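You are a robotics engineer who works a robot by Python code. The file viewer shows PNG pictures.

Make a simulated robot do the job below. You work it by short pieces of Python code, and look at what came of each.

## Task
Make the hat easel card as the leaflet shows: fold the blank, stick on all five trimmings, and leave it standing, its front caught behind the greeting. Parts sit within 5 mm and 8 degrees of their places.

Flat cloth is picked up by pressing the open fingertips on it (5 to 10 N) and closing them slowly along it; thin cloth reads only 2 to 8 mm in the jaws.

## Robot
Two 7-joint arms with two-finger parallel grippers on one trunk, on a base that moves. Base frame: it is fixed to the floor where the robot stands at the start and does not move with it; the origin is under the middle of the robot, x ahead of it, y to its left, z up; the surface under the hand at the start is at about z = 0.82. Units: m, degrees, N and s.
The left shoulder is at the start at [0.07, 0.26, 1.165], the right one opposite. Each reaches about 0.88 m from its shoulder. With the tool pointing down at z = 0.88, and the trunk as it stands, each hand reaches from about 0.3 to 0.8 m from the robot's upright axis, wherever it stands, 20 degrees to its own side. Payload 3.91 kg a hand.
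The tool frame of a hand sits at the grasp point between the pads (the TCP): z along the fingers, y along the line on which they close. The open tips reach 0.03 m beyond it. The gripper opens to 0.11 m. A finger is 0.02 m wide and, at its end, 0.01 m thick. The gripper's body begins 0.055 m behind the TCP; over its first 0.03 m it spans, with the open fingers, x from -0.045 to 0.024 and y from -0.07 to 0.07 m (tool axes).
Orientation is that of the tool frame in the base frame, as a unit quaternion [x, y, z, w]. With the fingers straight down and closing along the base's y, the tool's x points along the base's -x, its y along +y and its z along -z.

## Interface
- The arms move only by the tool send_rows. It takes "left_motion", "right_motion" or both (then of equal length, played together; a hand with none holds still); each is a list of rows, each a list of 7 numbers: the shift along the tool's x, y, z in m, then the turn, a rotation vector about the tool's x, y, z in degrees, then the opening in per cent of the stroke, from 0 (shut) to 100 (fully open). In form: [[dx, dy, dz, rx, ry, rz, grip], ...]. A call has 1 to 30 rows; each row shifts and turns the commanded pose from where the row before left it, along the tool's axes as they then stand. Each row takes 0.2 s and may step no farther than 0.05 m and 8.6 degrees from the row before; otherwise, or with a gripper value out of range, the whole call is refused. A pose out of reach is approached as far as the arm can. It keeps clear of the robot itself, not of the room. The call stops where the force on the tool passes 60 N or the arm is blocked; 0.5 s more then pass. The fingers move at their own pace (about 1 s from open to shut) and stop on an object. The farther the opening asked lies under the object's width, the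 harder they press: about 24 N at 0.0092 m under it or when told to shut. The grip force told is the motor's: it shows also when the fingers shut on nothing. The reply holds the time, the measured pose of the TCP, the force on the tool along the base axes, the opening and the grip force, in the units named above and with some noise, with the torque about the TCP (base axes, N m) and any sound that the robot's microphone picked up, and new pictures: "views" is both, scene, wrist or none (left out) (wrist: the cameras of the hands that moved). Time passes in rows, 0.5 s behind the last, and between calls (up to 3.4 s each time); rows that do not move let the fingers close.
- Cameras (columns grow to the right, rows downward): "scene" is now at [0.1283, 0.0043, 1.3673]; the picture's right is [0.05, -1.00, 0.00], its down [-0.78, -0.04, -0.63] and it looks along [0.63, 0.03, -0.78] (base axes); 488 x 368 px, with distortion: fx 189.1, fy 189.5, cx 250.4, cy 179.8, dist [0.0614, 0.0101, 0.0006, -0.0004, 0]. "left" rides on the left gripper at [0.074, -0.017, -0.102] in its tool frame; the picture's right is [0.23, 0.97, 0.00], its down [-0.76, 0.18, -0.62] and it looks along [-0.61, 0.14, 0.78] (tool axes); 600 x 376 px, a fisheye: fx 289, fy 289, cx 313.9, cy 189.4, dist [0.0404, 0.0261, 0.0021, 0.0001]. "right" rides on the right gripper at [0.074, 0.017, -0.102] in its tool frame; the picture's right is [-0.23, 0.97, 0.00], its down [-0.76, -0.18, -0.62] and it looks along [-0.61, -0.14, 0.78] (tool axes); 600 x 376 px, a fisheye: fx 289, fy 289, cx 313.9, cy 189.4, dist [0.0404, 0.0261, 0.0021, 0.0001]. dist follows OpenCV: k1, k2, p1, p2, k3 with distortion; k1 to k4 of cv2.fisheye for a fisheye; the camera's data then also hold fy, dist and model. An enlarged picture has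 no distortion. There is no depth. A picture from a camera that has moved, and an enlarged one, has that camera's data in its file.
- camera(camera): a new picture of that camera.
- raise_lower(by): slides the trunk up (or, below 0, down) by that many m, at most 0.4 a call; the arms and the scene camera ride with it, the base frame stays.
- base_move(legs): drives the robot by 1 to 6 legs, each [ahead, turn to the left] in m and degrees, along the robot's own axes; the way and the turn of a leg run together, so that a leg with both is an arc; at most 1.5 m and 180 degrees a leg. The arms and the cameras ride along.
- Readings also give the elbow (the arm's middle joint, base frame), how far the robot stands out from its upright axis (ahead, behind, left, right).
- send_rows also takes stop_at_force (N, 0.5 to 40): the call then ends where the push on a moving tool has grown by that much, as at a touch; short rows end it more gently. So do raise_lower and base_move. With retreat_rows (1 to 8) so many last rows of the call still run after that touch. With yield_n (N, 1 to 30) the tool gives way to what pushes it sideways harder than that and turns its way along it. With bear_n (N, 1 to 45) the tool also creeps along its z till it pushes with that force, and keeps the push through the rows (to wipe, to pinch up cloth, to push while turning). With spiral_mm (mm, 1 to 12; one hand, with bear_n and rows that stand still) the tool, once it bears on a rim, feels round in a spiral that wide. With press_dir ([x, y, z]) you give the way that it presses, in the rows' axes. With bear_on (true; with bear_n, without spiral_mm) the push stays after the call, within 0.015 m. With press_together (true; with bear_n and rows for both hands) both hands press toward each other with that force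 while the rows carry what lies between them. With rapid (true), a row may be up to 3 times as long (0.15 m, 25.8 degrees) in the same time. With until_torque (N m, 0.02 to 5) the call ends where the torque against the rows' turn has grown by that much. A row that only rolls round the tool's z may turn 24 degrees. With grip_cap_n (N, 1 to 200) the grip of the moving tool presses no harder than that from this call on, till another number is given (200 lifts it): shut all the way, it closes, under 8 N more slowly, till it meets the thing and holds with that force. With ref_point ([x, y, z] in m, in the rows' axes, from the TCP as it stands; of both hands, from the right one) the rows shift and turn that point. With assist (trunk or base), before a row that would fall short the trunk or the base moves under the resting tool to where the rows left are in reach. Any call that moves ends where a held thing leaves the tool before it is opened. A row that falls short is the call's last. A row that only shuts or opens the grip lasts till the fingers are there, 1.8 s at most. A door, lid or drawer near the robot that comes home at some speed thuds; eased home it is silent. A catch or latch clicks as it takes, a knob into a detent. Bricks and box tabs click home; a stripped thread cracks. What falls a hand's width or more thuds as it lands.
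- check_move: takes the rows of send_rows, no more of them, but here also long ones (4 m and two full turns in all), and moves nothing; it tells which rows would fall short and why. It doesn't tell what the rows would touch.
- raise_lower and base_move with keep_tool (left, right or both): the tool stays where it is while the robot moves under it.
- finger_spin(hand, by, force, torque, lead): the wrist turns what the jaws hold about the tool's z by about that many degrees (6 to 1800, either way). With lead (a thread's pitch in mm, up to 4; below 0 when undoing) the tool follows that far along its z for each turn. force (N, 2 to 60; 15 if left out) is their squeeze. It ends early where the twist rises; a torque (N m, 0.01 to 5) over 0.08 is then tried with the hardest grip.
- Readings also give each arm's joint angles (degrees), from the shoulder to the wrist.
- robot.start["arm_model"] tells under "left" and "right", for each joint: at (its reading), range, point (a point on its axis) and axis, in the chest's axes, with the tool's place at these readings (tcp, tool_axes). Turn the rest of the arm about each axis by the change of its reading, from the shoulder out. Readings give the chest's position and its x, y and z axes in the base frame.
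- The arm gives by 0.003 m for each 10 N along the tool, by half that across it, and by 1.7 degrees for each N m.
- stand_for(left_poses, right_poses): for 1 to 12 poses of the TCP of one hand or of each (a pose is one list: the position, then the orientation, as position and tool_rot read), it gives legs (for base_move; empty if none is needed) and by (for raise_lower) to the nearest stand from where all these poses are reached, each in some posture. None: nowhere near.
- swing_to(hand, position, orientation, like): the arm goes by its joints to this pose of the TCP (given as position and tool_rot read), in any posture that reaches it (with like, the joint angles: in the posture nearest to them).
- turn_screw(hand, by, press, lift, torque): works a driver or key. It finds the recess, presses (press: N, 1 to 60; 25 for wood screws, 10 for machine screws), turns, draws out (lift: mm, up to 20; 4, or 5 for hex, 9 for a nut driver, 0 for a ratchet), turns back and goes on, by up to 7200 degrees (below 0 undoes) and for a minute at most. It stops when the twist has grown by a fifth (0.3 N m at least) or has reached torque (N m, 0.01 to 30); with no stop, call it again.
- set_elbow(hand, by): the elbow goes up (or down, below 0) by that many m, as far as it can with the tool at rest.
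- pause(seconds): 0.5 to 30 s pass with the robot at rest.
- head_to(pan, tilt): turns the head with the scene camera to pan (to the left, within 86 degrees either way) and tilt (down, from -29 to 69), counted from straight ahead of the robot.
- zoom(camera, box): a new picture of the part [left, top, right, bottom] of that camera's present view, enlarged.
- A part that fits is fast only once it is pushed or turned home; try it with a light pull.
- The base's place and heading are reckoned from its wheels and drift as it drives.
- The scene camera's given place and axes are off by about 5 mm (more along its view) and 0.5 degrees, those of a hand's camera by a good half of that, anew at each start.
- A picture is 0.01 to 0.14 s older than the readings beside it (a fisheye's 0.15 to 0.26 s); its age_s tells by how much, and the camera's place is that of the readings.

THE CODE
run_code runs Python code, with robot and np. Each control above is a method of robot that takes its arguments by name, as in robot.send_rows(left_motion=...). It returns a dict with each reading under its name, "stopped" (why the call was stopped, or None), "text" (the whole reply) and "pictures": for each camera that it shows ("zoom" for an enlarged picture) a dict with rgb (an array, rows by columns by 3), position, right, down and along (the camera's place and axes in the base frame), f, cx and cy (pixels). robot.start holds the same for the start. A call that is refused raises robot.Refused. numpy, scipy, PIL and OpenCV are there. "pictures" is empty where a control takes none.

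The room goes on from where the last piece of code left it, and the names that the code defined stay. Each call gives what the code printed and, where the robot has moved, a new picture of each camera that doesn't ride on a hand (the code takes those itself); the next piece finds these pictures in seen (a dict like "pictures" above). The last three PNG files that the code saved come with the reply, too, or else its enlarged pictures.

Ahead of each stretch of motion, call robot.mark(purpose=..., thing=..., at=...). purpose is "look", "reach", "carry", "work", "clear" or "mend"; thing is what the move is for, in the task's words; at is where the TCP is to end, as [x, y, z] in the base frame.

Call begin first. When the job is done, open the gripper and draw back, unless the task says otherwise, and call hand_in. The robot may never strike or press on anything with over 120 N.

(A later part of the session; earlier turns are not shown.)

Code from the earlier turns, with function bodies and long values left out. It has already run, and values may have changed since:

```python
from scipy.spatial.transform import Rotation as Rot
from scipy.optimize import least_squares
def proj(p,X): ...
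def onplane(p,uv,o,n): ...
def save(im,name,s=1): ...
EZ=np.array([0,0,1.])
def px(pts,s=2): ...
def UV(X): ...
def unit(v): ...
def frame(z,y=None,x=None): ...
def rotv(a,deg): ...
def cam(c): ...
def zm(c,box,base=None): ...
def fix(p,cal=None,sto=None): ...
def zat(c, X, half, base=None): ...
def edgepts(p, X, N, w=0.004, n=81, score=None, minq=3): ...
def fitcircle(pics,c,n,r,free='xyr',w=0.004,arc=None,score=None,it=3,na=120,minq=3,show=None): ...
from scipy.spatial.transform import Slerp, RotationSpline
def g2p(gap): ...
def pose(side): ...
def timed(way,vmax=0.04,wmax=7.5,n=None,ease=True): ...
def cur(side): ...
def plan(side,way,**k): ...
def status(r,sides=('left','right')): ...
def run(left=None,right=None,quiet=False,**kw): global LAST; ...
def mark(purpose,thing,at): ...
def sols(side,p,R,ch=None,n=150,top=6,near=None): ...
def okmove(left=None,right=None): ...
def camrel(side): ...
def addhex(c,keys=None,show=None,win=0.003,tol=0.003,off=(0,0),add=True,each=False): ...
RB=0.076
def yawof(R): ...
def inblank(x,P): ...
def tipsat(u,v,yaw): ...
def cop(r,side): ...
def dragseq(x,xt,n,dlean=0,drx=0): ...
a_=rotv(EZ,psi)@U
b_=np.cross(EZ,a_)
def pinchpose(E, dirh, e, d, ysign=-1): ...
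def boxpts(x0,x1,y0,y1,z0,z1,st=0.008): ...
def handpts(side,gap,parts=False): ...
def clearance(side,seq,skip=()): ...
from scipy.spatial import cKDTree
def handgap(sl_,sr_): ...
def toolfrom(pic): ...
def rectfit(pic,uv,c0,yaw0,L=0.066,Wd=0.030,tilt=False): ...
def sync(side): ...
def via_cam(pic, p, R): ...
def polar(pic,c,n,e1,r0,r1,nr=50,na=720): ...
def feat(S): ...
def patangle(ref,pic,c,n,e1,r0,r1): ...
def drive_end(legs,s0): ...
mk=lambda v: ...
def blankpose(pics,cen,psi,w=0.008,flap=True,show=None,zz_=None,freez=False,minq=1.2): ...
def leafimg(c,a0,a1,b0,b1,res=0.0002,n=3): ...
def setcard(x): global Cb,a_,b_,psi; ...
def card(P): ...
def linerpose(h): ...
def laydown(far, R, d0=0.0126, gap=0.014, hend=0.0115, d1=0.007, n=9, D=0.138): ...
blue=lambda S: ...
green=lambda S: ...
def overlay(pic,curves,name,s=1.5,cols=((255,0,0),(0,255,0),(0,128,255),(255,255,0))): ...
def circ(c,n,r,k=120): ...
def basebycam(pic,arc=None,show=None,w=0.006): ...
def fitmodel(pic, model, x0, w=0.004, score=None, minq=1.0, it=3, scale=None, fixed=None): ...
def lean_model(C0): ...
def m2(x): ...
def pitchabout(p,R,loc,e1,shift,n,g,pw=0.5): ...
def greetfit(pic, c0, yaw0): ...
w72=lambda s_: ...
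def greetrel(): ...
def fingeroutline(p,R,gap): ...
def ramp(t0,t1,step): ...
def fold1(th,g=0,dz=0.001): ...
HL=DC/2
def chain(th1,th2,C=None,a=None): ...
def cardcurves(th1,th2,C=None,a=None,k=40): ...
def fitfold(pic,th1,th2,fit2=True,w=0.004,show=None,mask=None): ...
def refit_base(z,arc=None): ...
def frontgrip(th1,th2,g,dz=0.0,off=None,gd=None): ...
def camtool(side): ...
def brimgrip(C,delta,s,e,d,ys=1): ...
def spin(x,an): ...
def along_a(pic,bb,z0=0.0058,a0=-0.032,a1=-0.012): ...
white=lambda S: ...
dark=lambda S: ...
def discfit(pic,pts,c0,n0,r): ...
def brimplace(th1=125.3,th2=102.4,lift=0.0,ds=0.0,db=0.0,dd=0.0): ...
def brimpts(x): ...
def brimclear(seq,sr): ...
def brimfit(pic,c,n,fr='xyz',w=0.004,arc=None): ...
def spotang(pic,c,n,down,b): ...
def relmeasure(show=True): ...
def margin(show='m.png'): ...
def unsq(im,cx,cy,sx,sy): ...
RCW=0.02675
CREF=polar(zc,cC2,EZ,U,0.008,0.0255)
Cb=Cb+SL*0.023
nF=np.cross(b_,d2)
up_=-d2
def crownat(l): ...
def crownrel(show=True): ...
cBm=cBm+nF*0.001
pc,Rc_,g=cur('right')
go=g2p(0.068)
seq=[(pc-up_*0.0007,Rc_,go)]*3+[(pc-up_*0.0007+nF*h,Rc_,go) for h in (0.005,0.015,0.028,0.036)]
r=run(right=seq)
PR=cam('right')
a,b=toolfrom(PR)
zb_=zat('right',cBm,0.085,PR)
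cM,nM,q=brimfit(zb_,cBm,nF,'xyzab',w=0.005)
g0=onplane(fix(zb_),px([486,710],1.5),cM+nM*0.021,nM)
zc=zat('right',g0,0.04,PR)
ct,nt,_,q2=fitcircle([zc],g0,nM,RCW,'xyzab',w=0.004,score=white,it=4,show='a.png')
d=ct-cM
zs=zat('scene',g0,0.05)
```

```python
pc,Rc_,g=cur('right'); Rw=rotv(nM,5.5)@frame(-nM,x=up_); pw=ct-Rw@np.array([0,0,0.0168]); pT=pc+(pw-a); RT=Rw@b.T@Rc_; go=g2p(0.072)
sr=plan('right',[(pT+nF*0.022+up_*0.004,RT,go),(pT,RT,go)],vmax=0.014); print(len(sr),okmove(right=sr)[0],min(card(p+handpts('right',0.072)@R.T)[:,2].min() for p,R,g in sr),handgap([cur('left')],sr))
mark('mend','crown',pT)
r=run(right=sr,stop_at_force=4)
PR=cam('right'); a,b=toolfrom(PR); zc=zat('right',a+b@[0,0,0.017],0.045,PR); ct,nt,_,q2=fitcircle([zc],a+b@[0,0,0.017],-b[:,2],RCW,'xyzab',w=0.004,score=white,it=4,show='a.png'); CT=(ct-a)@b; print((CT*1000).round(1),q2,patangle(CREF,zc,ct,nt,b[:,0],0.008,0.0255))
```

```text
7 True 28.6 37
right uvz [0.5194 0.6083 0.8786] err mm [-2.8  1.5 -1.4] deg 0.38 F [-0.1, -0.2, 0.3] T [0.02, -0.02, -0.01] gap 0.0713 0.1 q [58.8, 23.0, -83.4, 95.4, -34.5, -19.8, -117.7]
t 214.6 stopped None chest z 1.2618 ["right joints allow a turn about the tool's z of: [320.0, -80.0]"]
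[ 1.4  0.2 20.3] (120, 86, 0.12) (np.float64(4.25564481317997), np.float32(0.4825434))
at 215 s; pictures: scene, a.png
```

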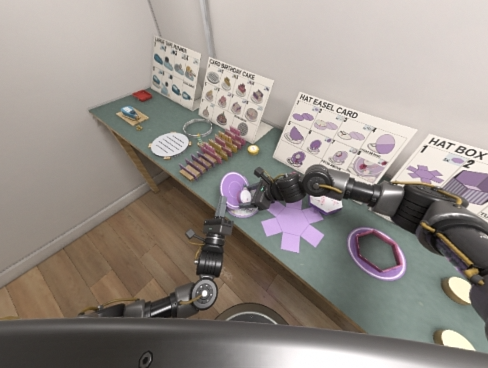

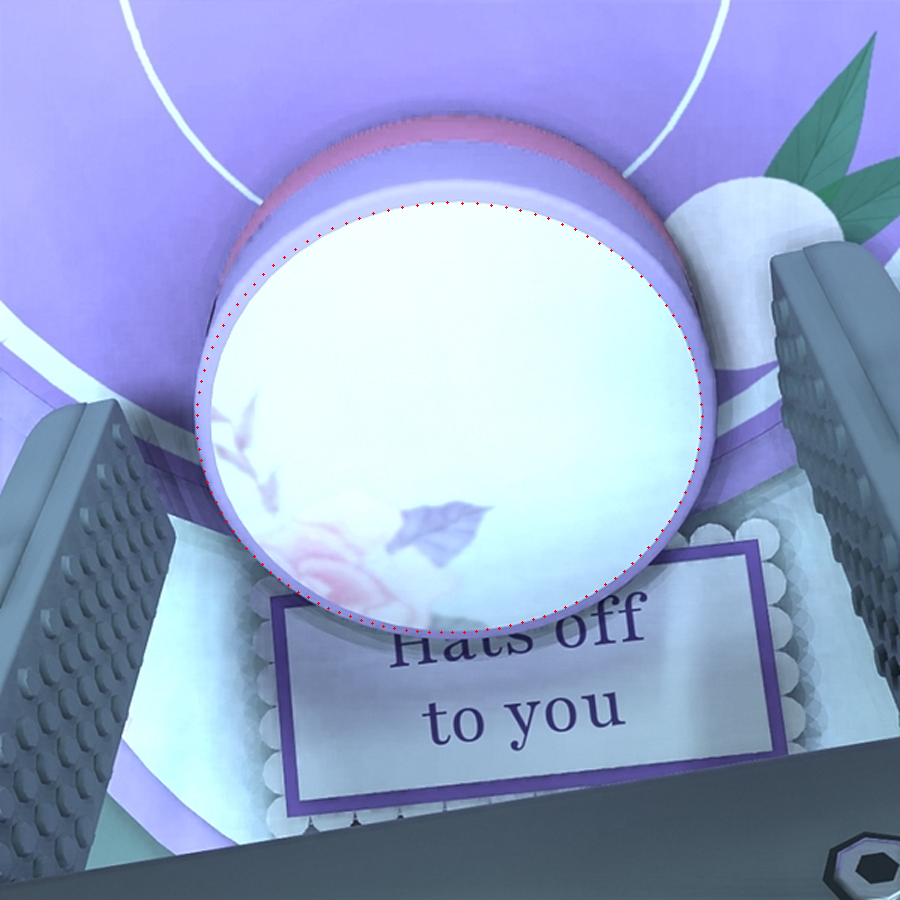

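```python
def crownfit(zc,c0,n0):
    c,n,_,q=fitcircle([zc],c0,n0,RCW,'xyz',w=0.004,score=lambda S:np.clip(S[...,1],150,255),it=3)
    c,n,_,q=fitcircle([zc],c,n,RCW,'xyzab',w=0.0008,score=white,it=1); c,n,_,q=fitcircle([zc],c,n,RCW,'xyzab',w=0.0006,score=white,it=1); return c,n,q
ct,nt,q2=crownfit(zc,a+b@[0.001,0.001,0.021],-b[:,2]); CT=(ct-a)@b; print((CT*1000).round(1),(nt@b).round(3),q2,patangle(CREF,zc,ct,nt,b[:,0],0.008,0.0255)); overlay(zc,[circ(ct,nt,RCW)],'a.png',1.5)
```

```text
[-0.6  0.4 24.2] [-0.005  0.003 -1.   ] (120, 120, 0.02) (np.float64(2.318007856607437), np.float32(0.66908854))
at 215 s; pictures: a.png
```

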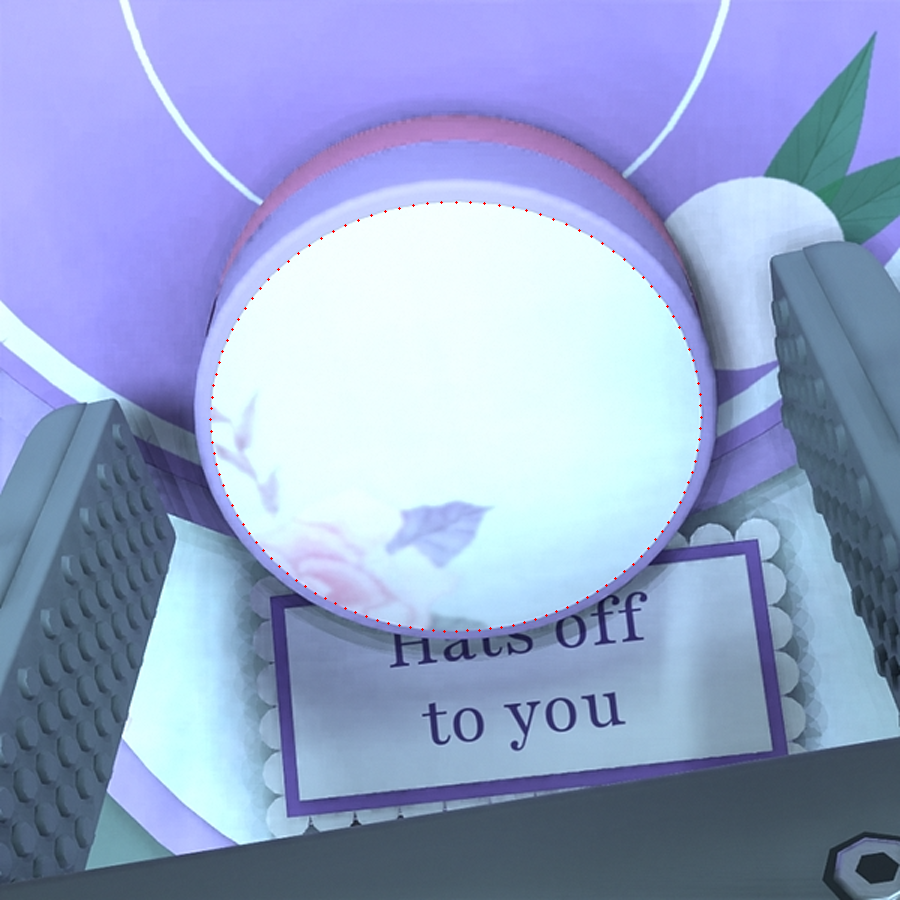

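```python
LAST=robot.pause(seconds=0.5)
def crownnow(c0):
    PR=cam('right'); a,b=toolfrom(PR); zc=zat('right',a+b@c0,0.045,PR); ct,nt,q2=crownfit(zc,a+b@c0,-b[:,2]); T=(ct-a)@b
    an=patangle(CREF,zc,ct,nt,b[:,0],0.008,0.0255); print('crown in tool',(T*1000).round(1),(nt@b).round(3),q2,np.round(an,2)); return T,an[0],b
CT,an,b=crownnow(CT)
pc,Rc_,g=cur('right'); pT=pc+b@(CT-[0,0,0.0172])
mark('mend','crown',pT)
r=run(right=[(pc*0.4+pT*0.6,Rc_,g),(pT,Rc_,g2p(0.066))]+[(pT,Rc_,g2p(0.045))]*5,grip_cap_n=16)
CT,an,b=crownnow(np.array([0,0,0.0172]))
```

```text
crown in tool [-1.1 -0.3 22.5] [-0.005  0.004 -1.   ] (120, 120, 0.02) [2.3  0.95]
right uvz [0.5187 0.6131 0.8733] err mm [-2.1  3.1 -2.3] deg 0.38 F [-0.2, -0.19, 0.06] T [0.02, 0.03, 0.0] gap 0.0563 14.3 q [58.4, 22.3, -83.6, 94.2, -34.0, -19.6, -118.3]
t 217.5 stopped None chest z 1.2618 ["right joints allow a turn about the tool's z of: [330.0, -80.0]"]
crown in tool [-0.1  0.2 16.4] [-0.005  0.001 -1.   ] (120, 120, 0.01) [3.2  0.95]
at 218 s; pictures: scene, 872_zoom.png, 875_zoom.png
```

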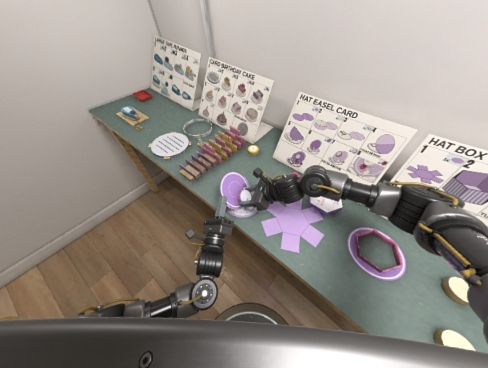

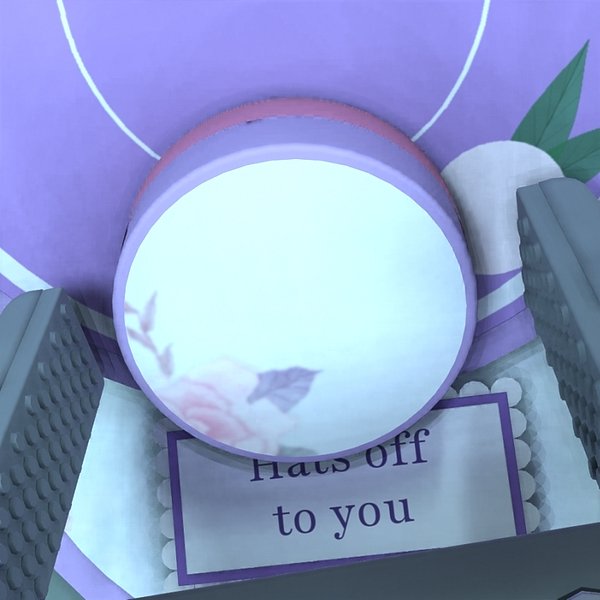

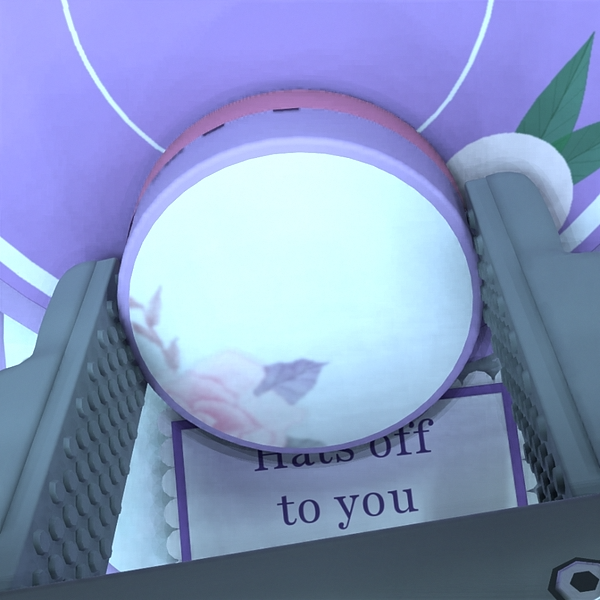

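```python
pc,Rc_,g=cur('right'); Rn=rotv(nF,-8.7)@Rc_; p1=pc+nF*0.003+up_*0.0445-b_*0.0015
sr=plan('right',[(pc+nF*0.005+up_*0.006,Rc_,g),(p1+nF*0.003-up_*0.008,Rn,g),(p1,Rn,g)],n=7)
mark('mend','crown',p1-nF*0.003)
r=run(right=sr+[sr[-1]],stop_at_force=5)
def crownrel(show=True):
    global cBm,CT
    PR=cam('right'); a,b=toolfrom(PR); zb_=zat('right',cBm,0.085,PR); zc=zat('right',a+b@CT,0.045,PR)
    c,n,q=brimfit(zb_,cBm,nF,'xyz',w=0.005); c,n,q=brimfit(zb_,c,n,'xyzab',w=0.002); ct,nt,q2=crownfit(zc,a+b@CT,-b[:,2]); cBm=c; CT=(ct-a)@b
    u_=unit(up_-n*(up_@n)); bb=np.cross(n,u_)*np.sign(np.cross(n,u_)@b_); d=ct-c
    print('crown top rel. brim up,b,n',np.round([d@u_*1e3,d@bb*1e3,d@n*1e3],1),q,q2,'tilt',np.degrees([nt@u_,nt@bb]).round(2),'turn',np.round(patangle(CREF,zc,ct,nt,u_,0.008,0.0255),2),'in tool',(CT*1000).round(1),'brim',card(c))
    if show: overlay(zb_,[circ(c,n,0.0628),circ(ct,nt,RCW)],'a.png',1.5)
    return d@u_,d@bb,d@n,n,nt
e_=crownrel()
```

```text
right uvz [0.5127 0.6392 0.9095] err mm [-2.4  2.2 -1. ] deg 0.52 F [-0.2, 0.4, -0.7] T [0.01, 0.03, 0.0] gap 0.0563 13.9 q [61.3, 18.6, -80.4, 93.3, -39.5, -20.8, -105.9]
t 220.0 stopped None chest z 1.2618 ["right joints allow a turn about the tool's z of: [310.0, -100.0]"]
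crown top rel. brim up,b,n [ 0.1  1.4 24.3] (106, 98, 0.06) (120, 120, 0.02) tilt [-0.29  0.13] turn [0.22 0.95] in tool [-0.   0.3 16.3] brim [33.1  0.3 62.1]
at 220 s; pictures: scene, a.png
```

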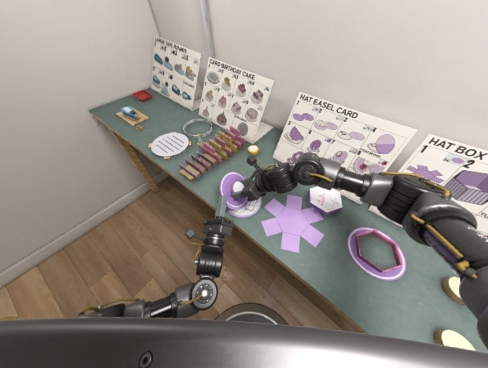

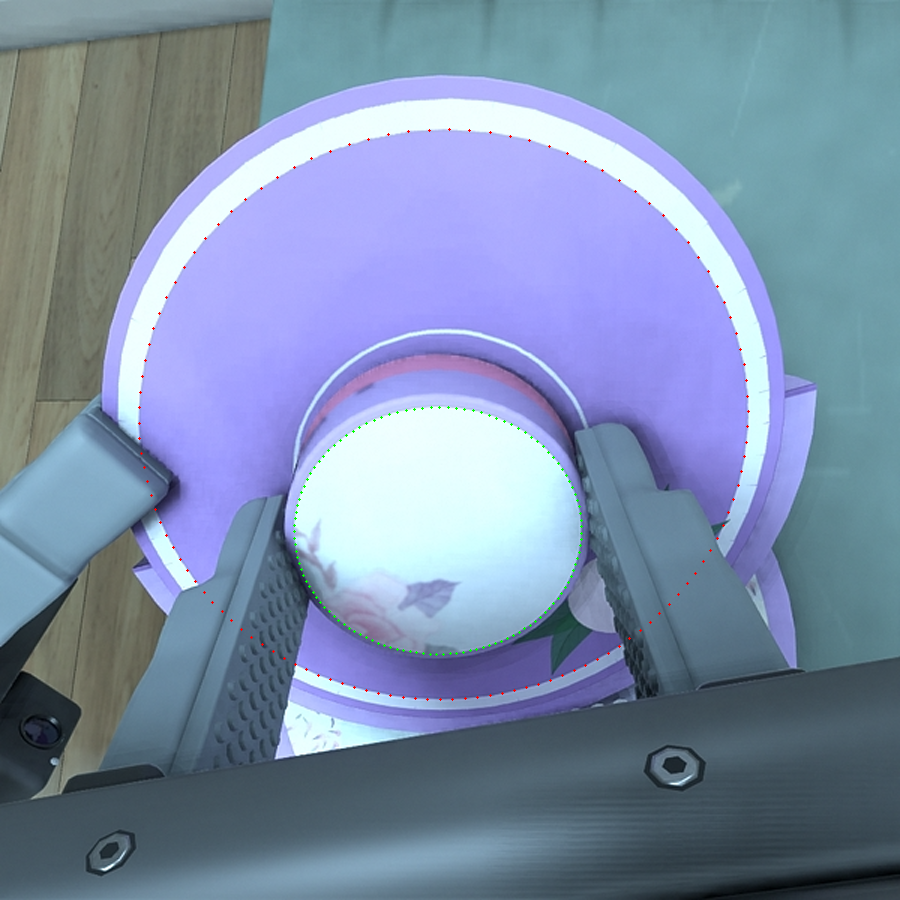

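```python
zs=zat('scene',Cb,0.1); refit_base(zs,arc=lambda N,i:(N@b_>0.3)&(N@a_<0.1))
H,d1,Rg,d2=chain(125.0,102.8); nF=np.cross(b_,d2); up_=-d2; mB=np.cross(d1,b_); mB*=np.sign(mB@a_)
def cardcloud(th1=125.0,th2=102.8):
    H,d1,Rg,d2=chain(th1,th2); g=np.mgrid[-0.076:0.0761:0.003,-0.076:0.0761:0.003].reshape(2,-1).T; rr=np.hypot(*g.T)
    P=lambda m,o,e:o+g[m,:1]*e+g[m,1:]*b_
    return {'brim':P(rr<0.071,Rg,d2),'front':P((rr<0.076)&(g[:,0]>0),Rg,d2),'back':P((rr<0.076)&(g[:,0]>0)&(g[:,0]<HL),Rg,-d1),'base':P(rr<0.076,Cb,a_)}
def cardgap(side,seq):
    C=cardcloud(); return {k:[int(round(1000*cKDTree(v).query(p+handpts(side,g*0.0011)@R.T)[0].min())) for p,R,g in seq] for k,v in C.items()}
def backstop(gap,bb=-0.008,h=0.04,e=24,az=42):
    zt=unit(-b_*np.cos(np.radians(az))-a_*np.sin(np.radians(az)))*np.cos(np.radians(e))-EZ*np.sin(np.radians(e)); R=frame(zt,x=EZ)
    D=handpts('left',0,parts=True); P=np.vstack([D['f+'],D['f-']])@R.T; loc=P[np.argmin(P@mB)]
    return (H+d1*h+b_*bb+mB*(gap+0.0005)-loc,R,0)
bk=backstop(0.002); print(card(bk[0]),cardgap('left',[bk]),clearance('left',[bk],['card']),handgap([bk],[cur('right')])); sols('left',*bk[:2],near=np.array(LAST['left_joint angles']),top=2)
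pl,Rl,g=cur('left'); g8=g2p(0.009); out=pl-Rl[:,2]*0.028; sl_=Slerp([0,1],Rot.from_matrix([Rl,bk[1]]))
way=[(out,Rl,g8),(out+a_*0.04+EZ*0.0,sl_(0.45).as_matrix(),g8/2),(bk[0]-bk[1][:,2]*0.03+a_*0.004,bk[1],0),(bk[0]+mB*0.003,bk[1],0)]
sq=timed([(pl,Rl,g8)]+way,vmax=0.022,wmax=8); print(len(sq),okmove(left=sq),cardgap('left',sq),clearance('left',sq,['card']),handgap(sq,[cur('right')]))
```

```text
base moved [ 1.2 -0.6  0. ] yaw 0.48 (36, 33) (26, 26, 0.04)
[75.   3.  55.5] {'brim': [14], 'front': [17], 'back': [3], 'base': [34]} {'table': (20, 0), 'rack': (42, 0)} 32
   [  53.   44.  -88.   94.   -6.    4. -122.] margin 50.0 elbow [ 0.31  0.5  -0.18]
   [  69.   41. -118.   94.   15.    3. -111.] margin 29.0 elbow [ 0.35  0.49 -0.12]
16 (True, 'every row is in reach') {'brim': [3, 12, 12, 13, 14, 17, 20, 19, 16, 16, 19, 22, 24, 22, 18, 16], 'front': [11, 12, 13, 15, 16, 20, 25, 27, 30, 33, 36, 38, 39, 34, 24, 19], 'back': [9, 10, 12, 14, 15, 18, 20, 21, 21, 22, 24, 26, 28, 23, 11, 6], 'base': [54, 57, 58, 59, 59, 60, 61, 60, 57, 54, 51, 48, 46, 44, 38, 36]} {'table': (15, 0), 'rack': (38, 13)} 31
at 220 s; pictures: scene, 883_zoom.png, 885_zoom.png
```

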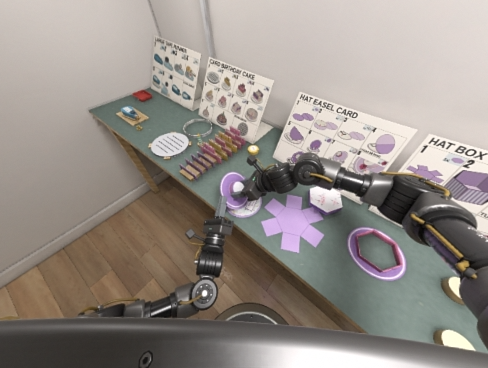

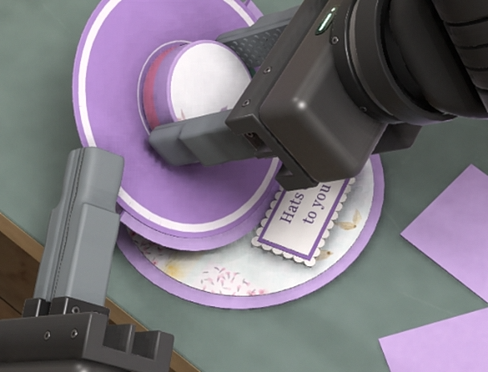

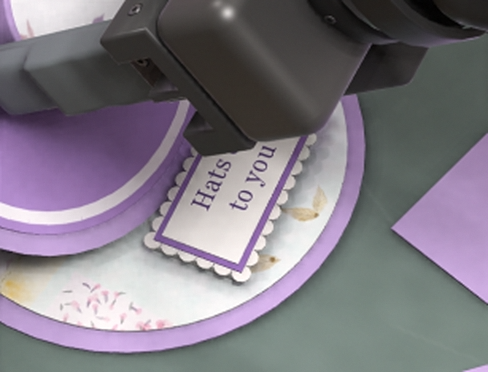

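```python
mark('mend','card: back it up from behind',bk[0])
r=run(left=[(pl,Rl,g8)]*4+sq+[sq[-1]])
PL=cam('left'); save(PL['rgb'],'b.png',2); zs=zat('scene',cBm,0.12); save(zs['rgb'],'c.png',2); e_=crownrel()
```

```text
left uvz [0.4915 0.7143 0.8771] err mm [0.7 1.  0.1] deg 0.54 F [-0.4, -0.2, -0.1] T [0.01, 0.01, -0.01] gap 0.0001 18.7 q [52.2, 43.6, -86.4, 93.7, -6.7, 4.0, -122.6]
t 224.7 stopped None chest z 1.2614 ["left joints allow a turn about the tool's z of: [60.0, -330.0]"]
crown top rel. brim up,b,n [ 1.3  1.5 23.5] (105, 102, 0.05) (120, 120, 0.02) tilt [0.5  0.28] turn [-0.12  0.95] in tool [-0.   0.3 16.3] brim [30.8  0.5 61.8]
at 225 s; pictures: scene, b.png, c.png, a.png
```

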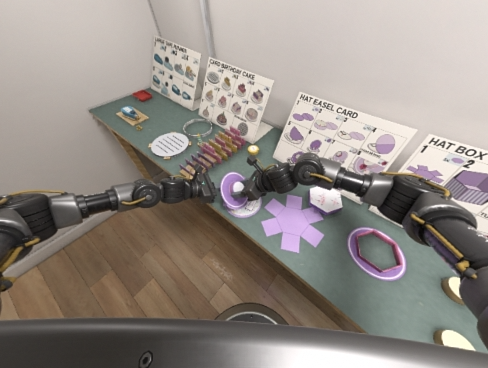

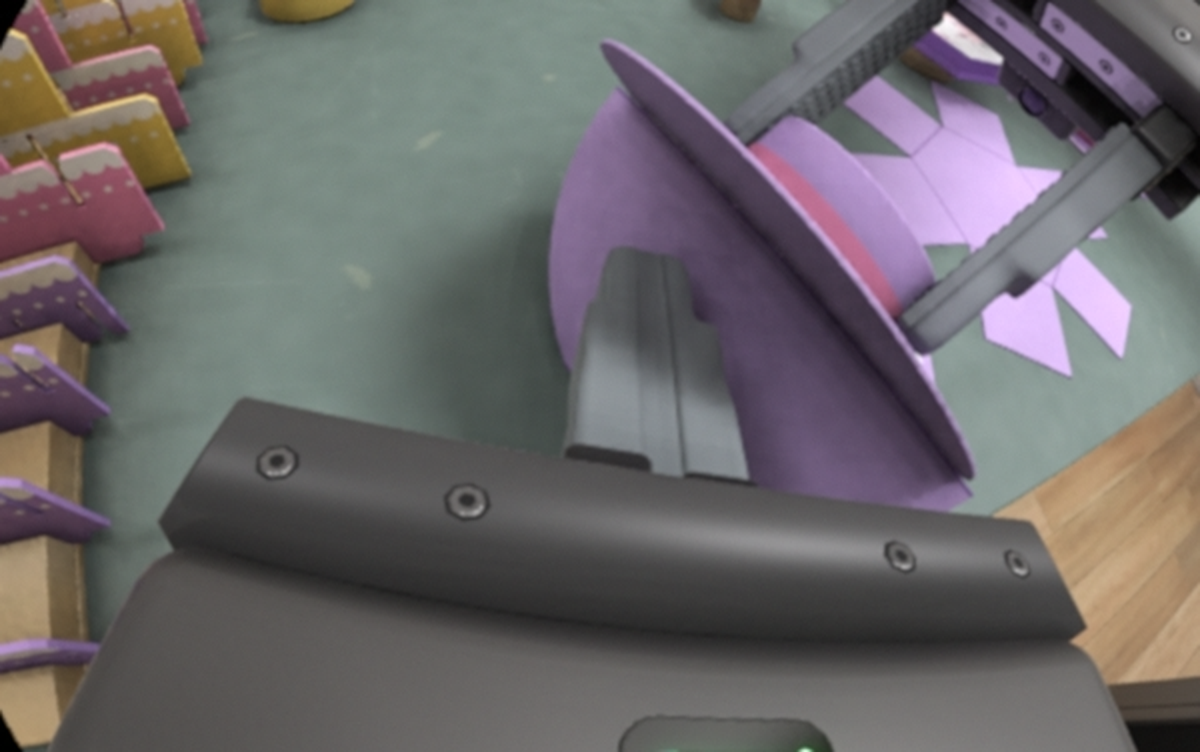

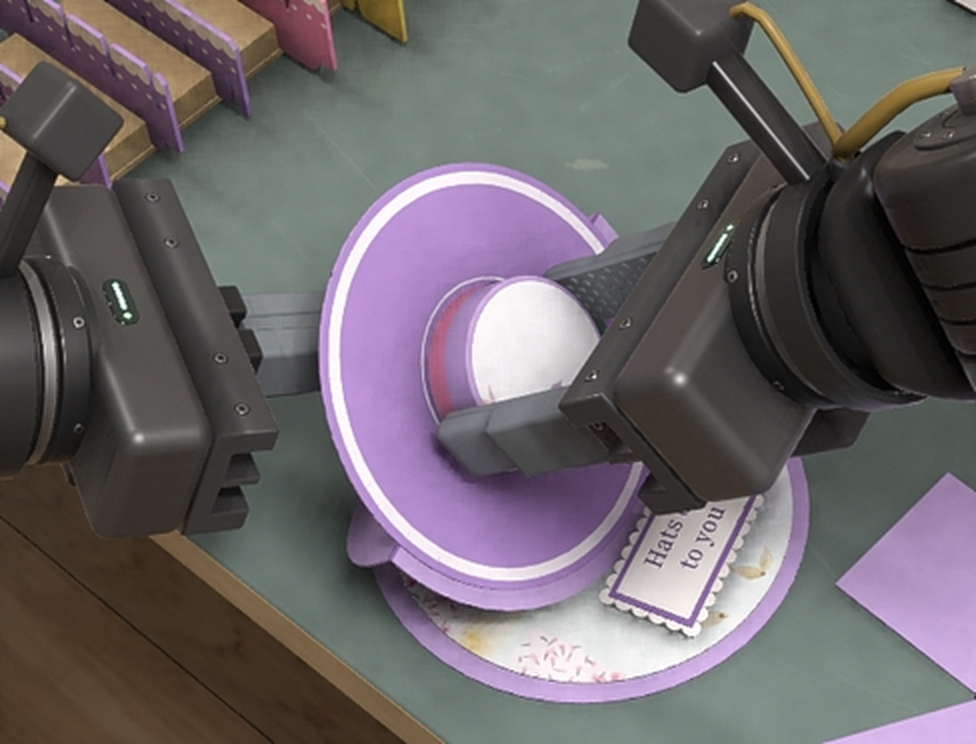

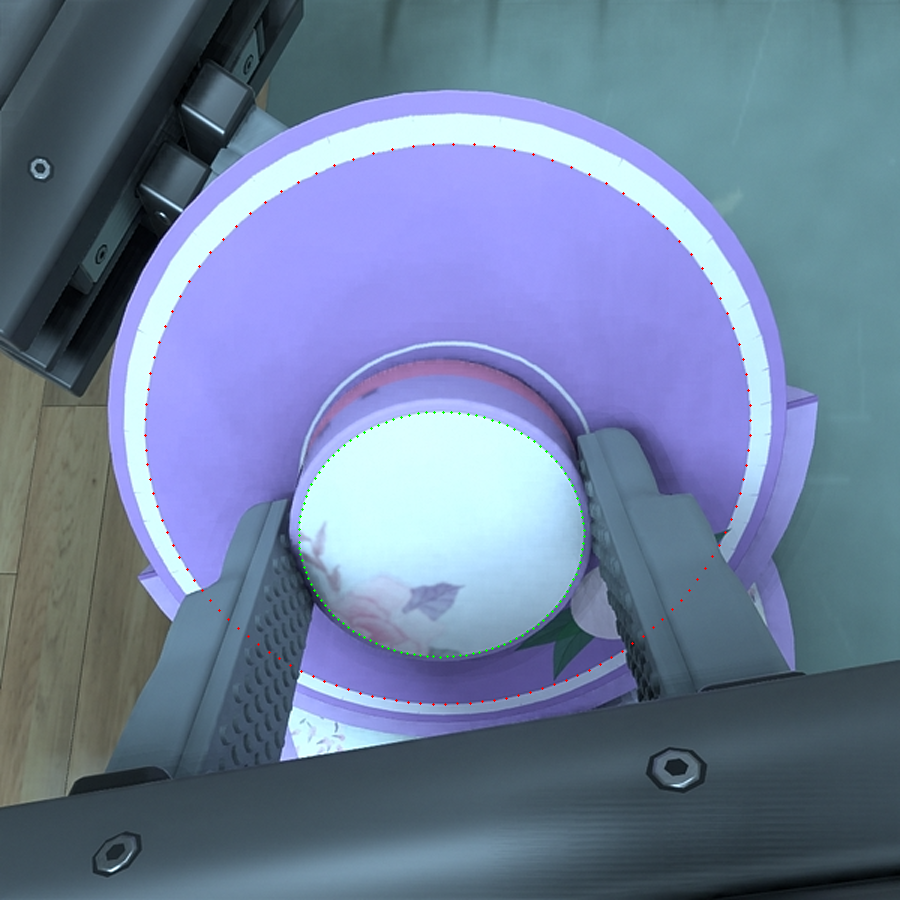

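```python
def backgap(show='b.png'):
    PL=cam('left'); a,b=toolfrom(PL); z=zat('left',H+d1*0.045,0.085,PL); f=fix(z)
    t=np.radians(np.r_[np.linspace(-86,-35,24),np.linspace(70,86,6)]); N=-np.cos(t)[:,None]*d1+np.sin(t)[:,None]*b_
    x=np.zeros(3)
    for w in (0.005,0.002,0.001):
        c=Rg+x[0]*mB+x[1]*b_+x[2]*d1; uv,ok,tt=edgepts(z,c+RB*N,N,w=w,score=lambda S:S[...,2]-S[...,1],minq=0.7)
        def rs(x):
            c=Rg+x[0]*mB+x[1]*b_+x[2]*d1; return np.r_[np.linalg.norm(onplane(f,uv,c,mB)-c,axis=1)-RB,0.3*x[1],0.3*x[2]]
        s=least_squares(rs,x,loss='cauchy',f_scale=0.0005,x_scale=0.001); x=s.x
    c=Rg+x[0]*mB+x[1]*b_+x[2]*d1; D=handpts('left',0,parts=True); P=a+np.vstack([D['f+'],D['f-']])@b.T; i=np.argmin((P-c)@mB)
    print('panel shift',(x*1000).round(1),len(uv),'gap',round((P[i]-c)@mB*1000,1),'touch at',card(P[i]))
    if show: overlay(z,[c+RB*N,c+np.linspace(-1,1,30)[:,None]*RB*b_],show,1.5)
    return (P[i]-c)@mB
gp=backgap()
```

```text
panel shift [-2.3 -3.8 -0.6] 25 gap 8.0 touch at [ 53.4 -11.7  35.8]
at 225 s; pictures: b.png
```

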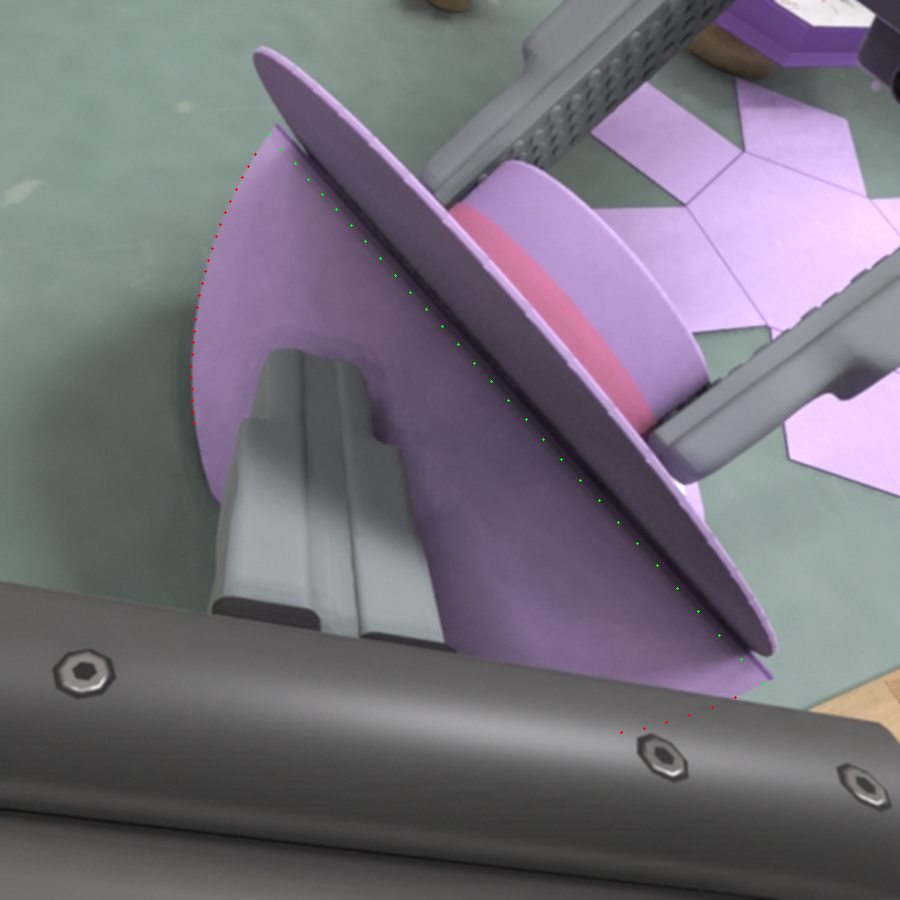

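```python
PL=cam('left'); a,b=toolfrom(PL); z=zat('left',H+d1*0.045,0.085,PL); f=fix(z); ob=px([[277,126],[773,678]],1.5)
s=least_squares(lambda x:(proj(f,np.array([x-b_*RB,x+b_*RB]))-ob).ravel(),Rg,x_scale=0.001); c=s.x; print(card(c),card(Rg),s.fun.round(1))
D=handpts('left',0,parts=True); P=a+np.vstack([D['f+'],D['f-']])@b.T; print('gap',((P-c)@mB).min()*1000)
```

```text
[27.5 -3.7 57.9] [30.6 -0.  58.5] [-1.1  1.   0.9 -0.8]
gap 8.527669547779153
at 225 s; pictures: 899_zoom.png
```

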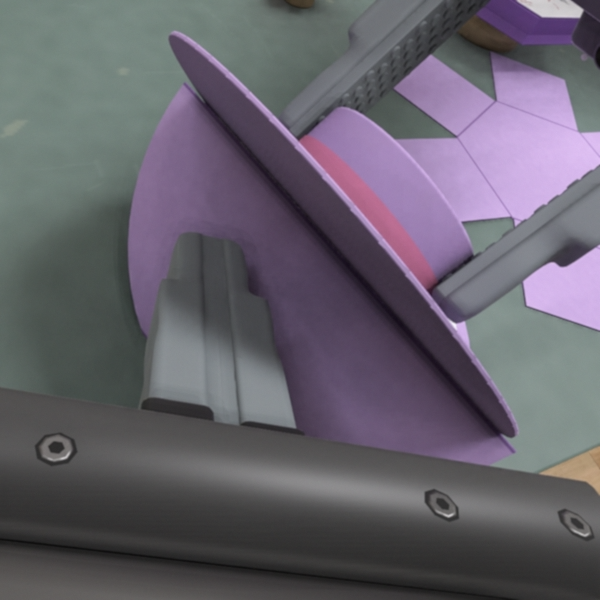

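```python
pc,Rc_,g=cur('left'); pT=pc-mB*0.0085
mark('mend','card: back it up from behind',pT)
r=run(left=plan('left',[(pT,Rc_,0)],n=4)+[(pT,Rc_,0)])
e_=crownrel(False); PL=cam('left'); save(zm('left',[270,80,400,210],PL)['rgb'],'b.png',1.5)
```

```text
left uvz [0.4935 0.7081 0.8718] err mm [ 0.9  1.5 -0.3] deg 0.54 F [-0.1, 0.8, 0.5] T [-0.02, 0.03, 0.01] gap 0.0001 18.7 q [51.7, 42.9, -86.5, 93.4, -6.2, 3.5, -123.0]
t 225.7 stopped None chest z 1.2614 ["left joints allow a turn about the tool's z of: [60.0, -330.0]"]
crown top rel. brim up,b,n [ 1.4  1.5 23.5] (105, 102, 0.06) (120, 120, 0.01) tilt [0.52 0.39] turn [-0.05  0.94] in tool [-0.   0.3 16.3] brim [30.7  0.4 61.8]
at 226 s; pictures: scene, b.png
```

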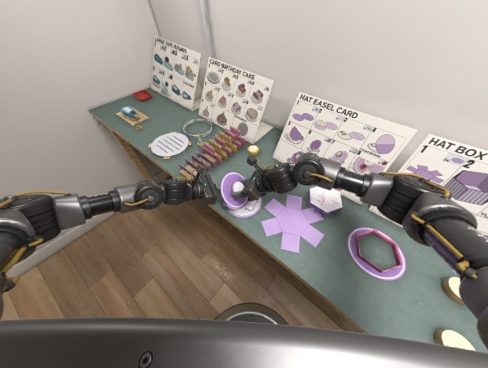

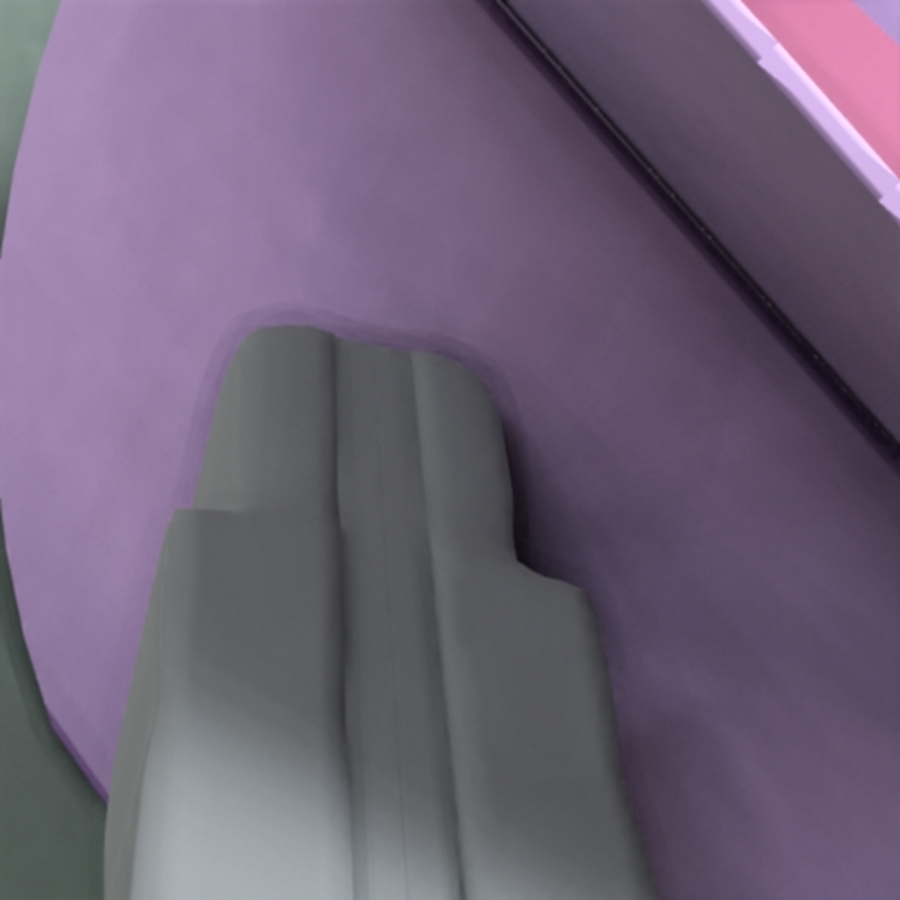

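```python
sync('right'); pc,Rc_,g=cur('right'); CB=CT+[0,0,0.0211]
Rn=Rot.from_rotvec(np.cross(e_[4],e_[3])*0.6).as_matrix()@Rc_; piv=pc+Rc_@CB-nF*0.003-b_*0.0013
seq=[]
for k in range(24):
    amp=1.5*np.clip(min((k-8)/2,(20-k)/2),0,1); an=np.radians((k-9)*36); S=rotv(up_*np.cos(an)+b_*np.sin(an),amp)@Rn; seq.append((piv-S@CB,S,g))
mark('mend','crown: press on',pc-nF*0.006)
r=run(right=seq,bear_n=6); status(r,['left'])
F=np.array(r['right_mean force']); print('F n',F@nF,'up',F@up_)
cBm=cBm-nF*0.003; e0=crownrel(True); zs=zat('scene',cBm,0.12); save(zs['rgb'],'c.png',2)
```

```text
right uvz [0.5141 0.6434 0.9069] err mm [ 0.7  1.6 -0.3] deg 0.76 F [-0.29, -2.88, 4.64] T [0.07, 0.01, 0.01] gap 0.0563 14.0 q [60.8, 18.4, -80.4, 92.1, -38.2, -19.6, -107.1]
t 230.7 stopped None chest z 1.2614 ["right joints allow a turn about the tool's z of: [310.0, -100.0]"]
left uvz [0.4927 0.7073 0.873 ] err mm [-0.1  1.   0.9] deg 0.32 F [-0.05, 2.37, 1.53] T [0.05, -0.03, 0.04] gap 0.0001 18.5 q [51.9, 42.9, -86.6, 93.4, -6.4, 3.8, -123.1]
t 230.7 stopped None chest z 1.2614 ["right joints allow a turn about the tool's z of: [310.0, -100.0]"]
F n 5.243823424846139 up 1.5086513290530994
crown top rel. brim up,b,n [ 1.7  0.8 21.4] (107, 102, 0.05) (120, 120, 0.02) tilt [-0.62 -0.13] turn [-0.    0.93] in tool [ 0.1  0.2 15.7] brim [31.2  0.  60.3]
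at 231 s; pictures: scene, a.png, c.png
```

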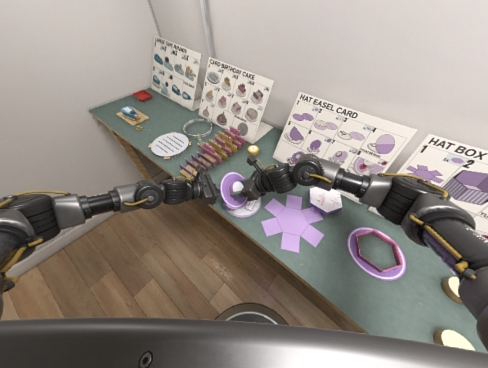

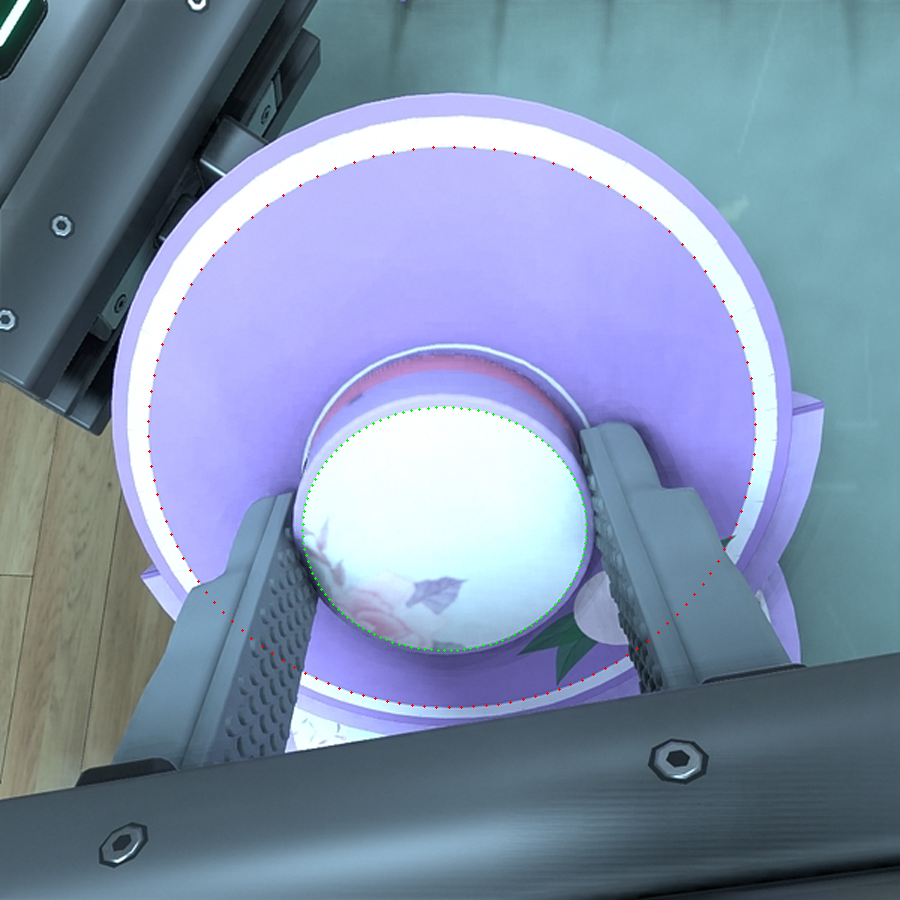

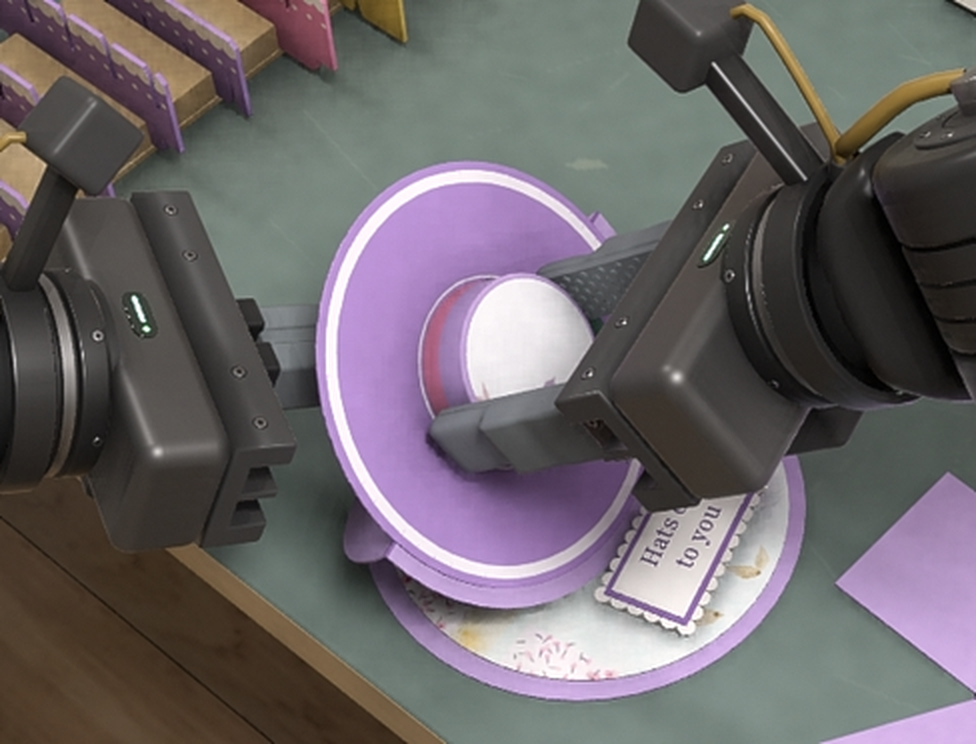

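```python
sync('right'); pc,Rc_,g=cur('right'); p0r=pose('right')[0]
mark('mend','crown: try the bond',pc+nF*0.004)
r=run(right=[(pc+nF*0.001*k,Rc_,g) for k in (1.5,3,4.5,5.5,6,6,6,6)]); status(r,['left'])
F=np.array(r['right_mean force']); print('F n',F@nF,'up',F@up_,'moved',(pose('right')[0]-p0r)@nF*1000)
cBm=cBm+nF*0.0015; e_=crownrel(True)
```

```text
right uvz [0.5146 0.6414 0.9094] err mm [-0.1  2.4 -1.5] deg 0.67 F [0.02, 0.01, 0.02] T [0.03, -0.02, 0.0] gap 0.0563 14.2 q [61.2, 18.7, -80.3, 93.0, -39.1, -20.1, -106.3]
t 232.4 stopped None chest z 1.2614 ["right joints allow a turn about the tool's z of: [310.0, -100.0]"]
left uvz [0.4929 0.7072 0.8729] err mm [0.1 0.8 0.8] deg 0.53 F [-0.09, 0.29, 1.9] T [-0.02, 0.0, 0.0] gap 0.0001 18.4 q [51.9, 42.9, -86.6, 93.4, -6.4, 3.9, -123.1]
t 232.4 stopped None chest z 1.2614 ["right joints allow a turn about the tool's z of: [310.0, -100.0]"]
F n 0.006423529074545462 up 0.021173172174058102 moved 3.1603852693328203
crown top rel. brim up,b,n [ 2.1  0.6 24.6] (105, 101, 0.05) (120, 120, 0.02) tilt [-0.05  0.02] turn [0.05 0.97] in tool [ 0.1  0.2 15.7] brim [29.6 -0.2 61.1]
at 232 s; pictures: scene, a.png
```

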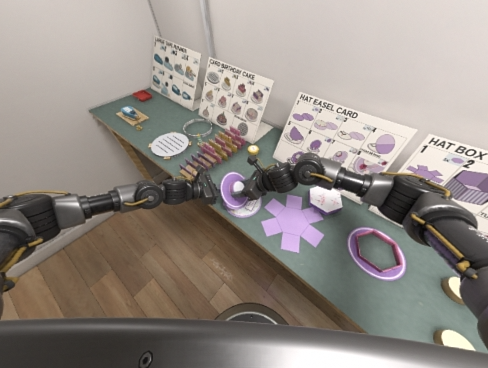

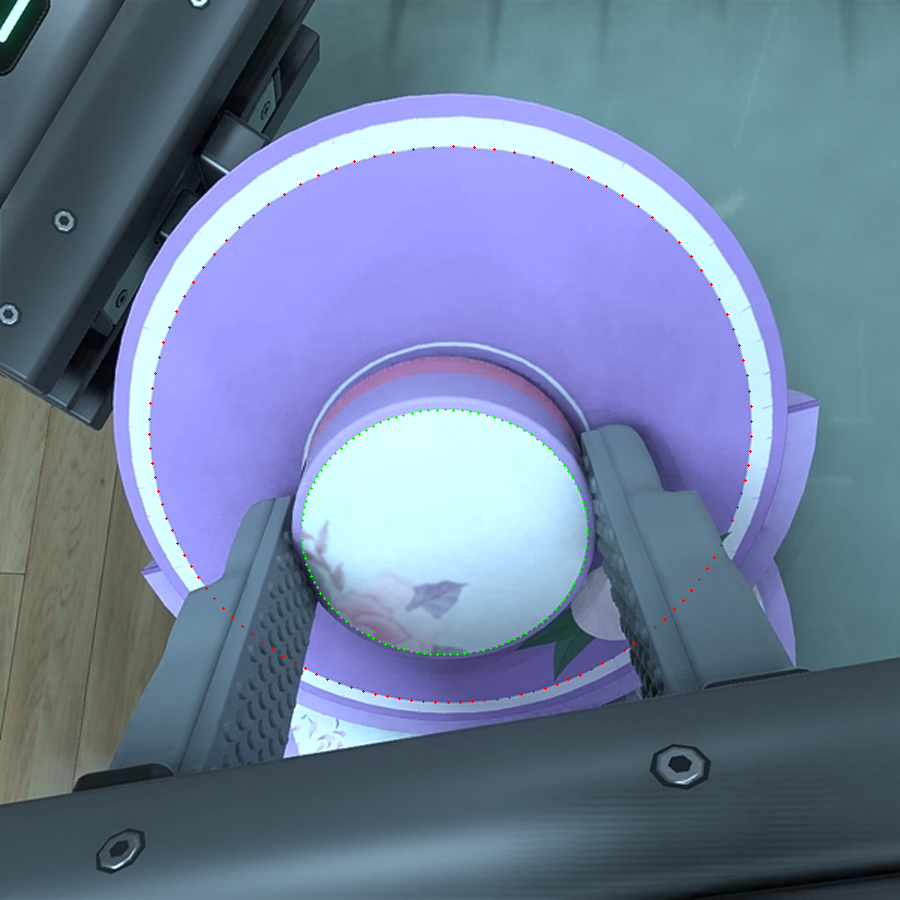

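```python
sync('right'); pc,Rc_,g=cur('right'); p1=pc-up_*0.0026-b_*0.0008-nF*0.001
mark('mend','crown: press on',pc-nF*0.005)
r=run(right=[(p1,Rc_,g2p(0.04))]*4,grip_cap_n=20); e_=crownrel(False)
pc,Rc_,g=cur('right'); p1=pc-nF*0.003-up_*(e_[0]+0.0005)*0.7-b_*(e_[1]+0.0003)*0.7
r=run(right=[(p1,Rc_,g)]*18,bear_n=12.5); status(r,['left'])
F=np.array(r['right_mean force']); print('F n',F@nF,'up',F@up_,'now',np.array(r['right_force'])@nF)
cBm=cBm-nF*0.003; e0=crownrel(True); zs=zat('scene',cBm,0.12); save(zs['rgb'],'c.png',2)
```

```text
right uvz [0.5156 0.6396 0.9053] err mm [-0.2 -1.  -1.5] deg 0.0 F [-0.22, -0.03, 0.0] T [-0.04, -0.01, 0.0] gap 0.0561 19.1 q [61.0, 18.8, -80.4, 92.8, -38.8, -19.9, -106.7]
t 233.3 stopped None chest z 1.2614 ["right joints allow a turn about the tool's z of: [310.0, -100.0]"]
crown top rel. brim up,b,n [-0.3  0.  23.3] (104, 99, 0.05) (120, 120, 0.02) tilt [-0.08 -0.1 ] turn [0.12 0.94] in tool [ 0.1  0.2 15.7] brim [29.6  0.6 60.6]
right uvz [0.5139 0.6441 0.9038] err mm [-1.   1.6 -0.9] deg 0.28 F [-0.97, -7.01, 10.17] T [0.06, 0.05, -0.02] gap 0.0561 19.1 q [60.8, 18.1, -80.5, 91.6, -38.1, -19.6, -107.4]
t 237.1 stopped None chest z 1.2614 ["right joints allow a turn about the tool's z of: [320.0, -100.0]"]
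left uvz [0.492  0.7095 0.8723] err mm [-0.2  3.3  0.2] deg 0.53 F [0.64, 4.23, 0.18] T [0.09, -0.02, 0.05] gap 0.0001 18.8 q [51.9, 43.1, -86.6, 93.4, -6.4, 3.3, -123.2]
t 237.1 stopped None chest z 1.2614 ["right joints allow a turn about the tool's z of: [320.0, -100.0]"]
F n 12.003462089475455 up 2.844241763486288 now 11.749954031529347
crown top rel. brim up,b,n [-0.6  0.2 21.2] (106, 99, 0.04) (120, 120, 0.02) tilt [-0.16 -0.01] turn [0.18 0.91] in tool [ 0.2  0.2 15.7] brim [33.4  0.4 60.3]
at 237 s; pictures: scene, a.png, c.png
```

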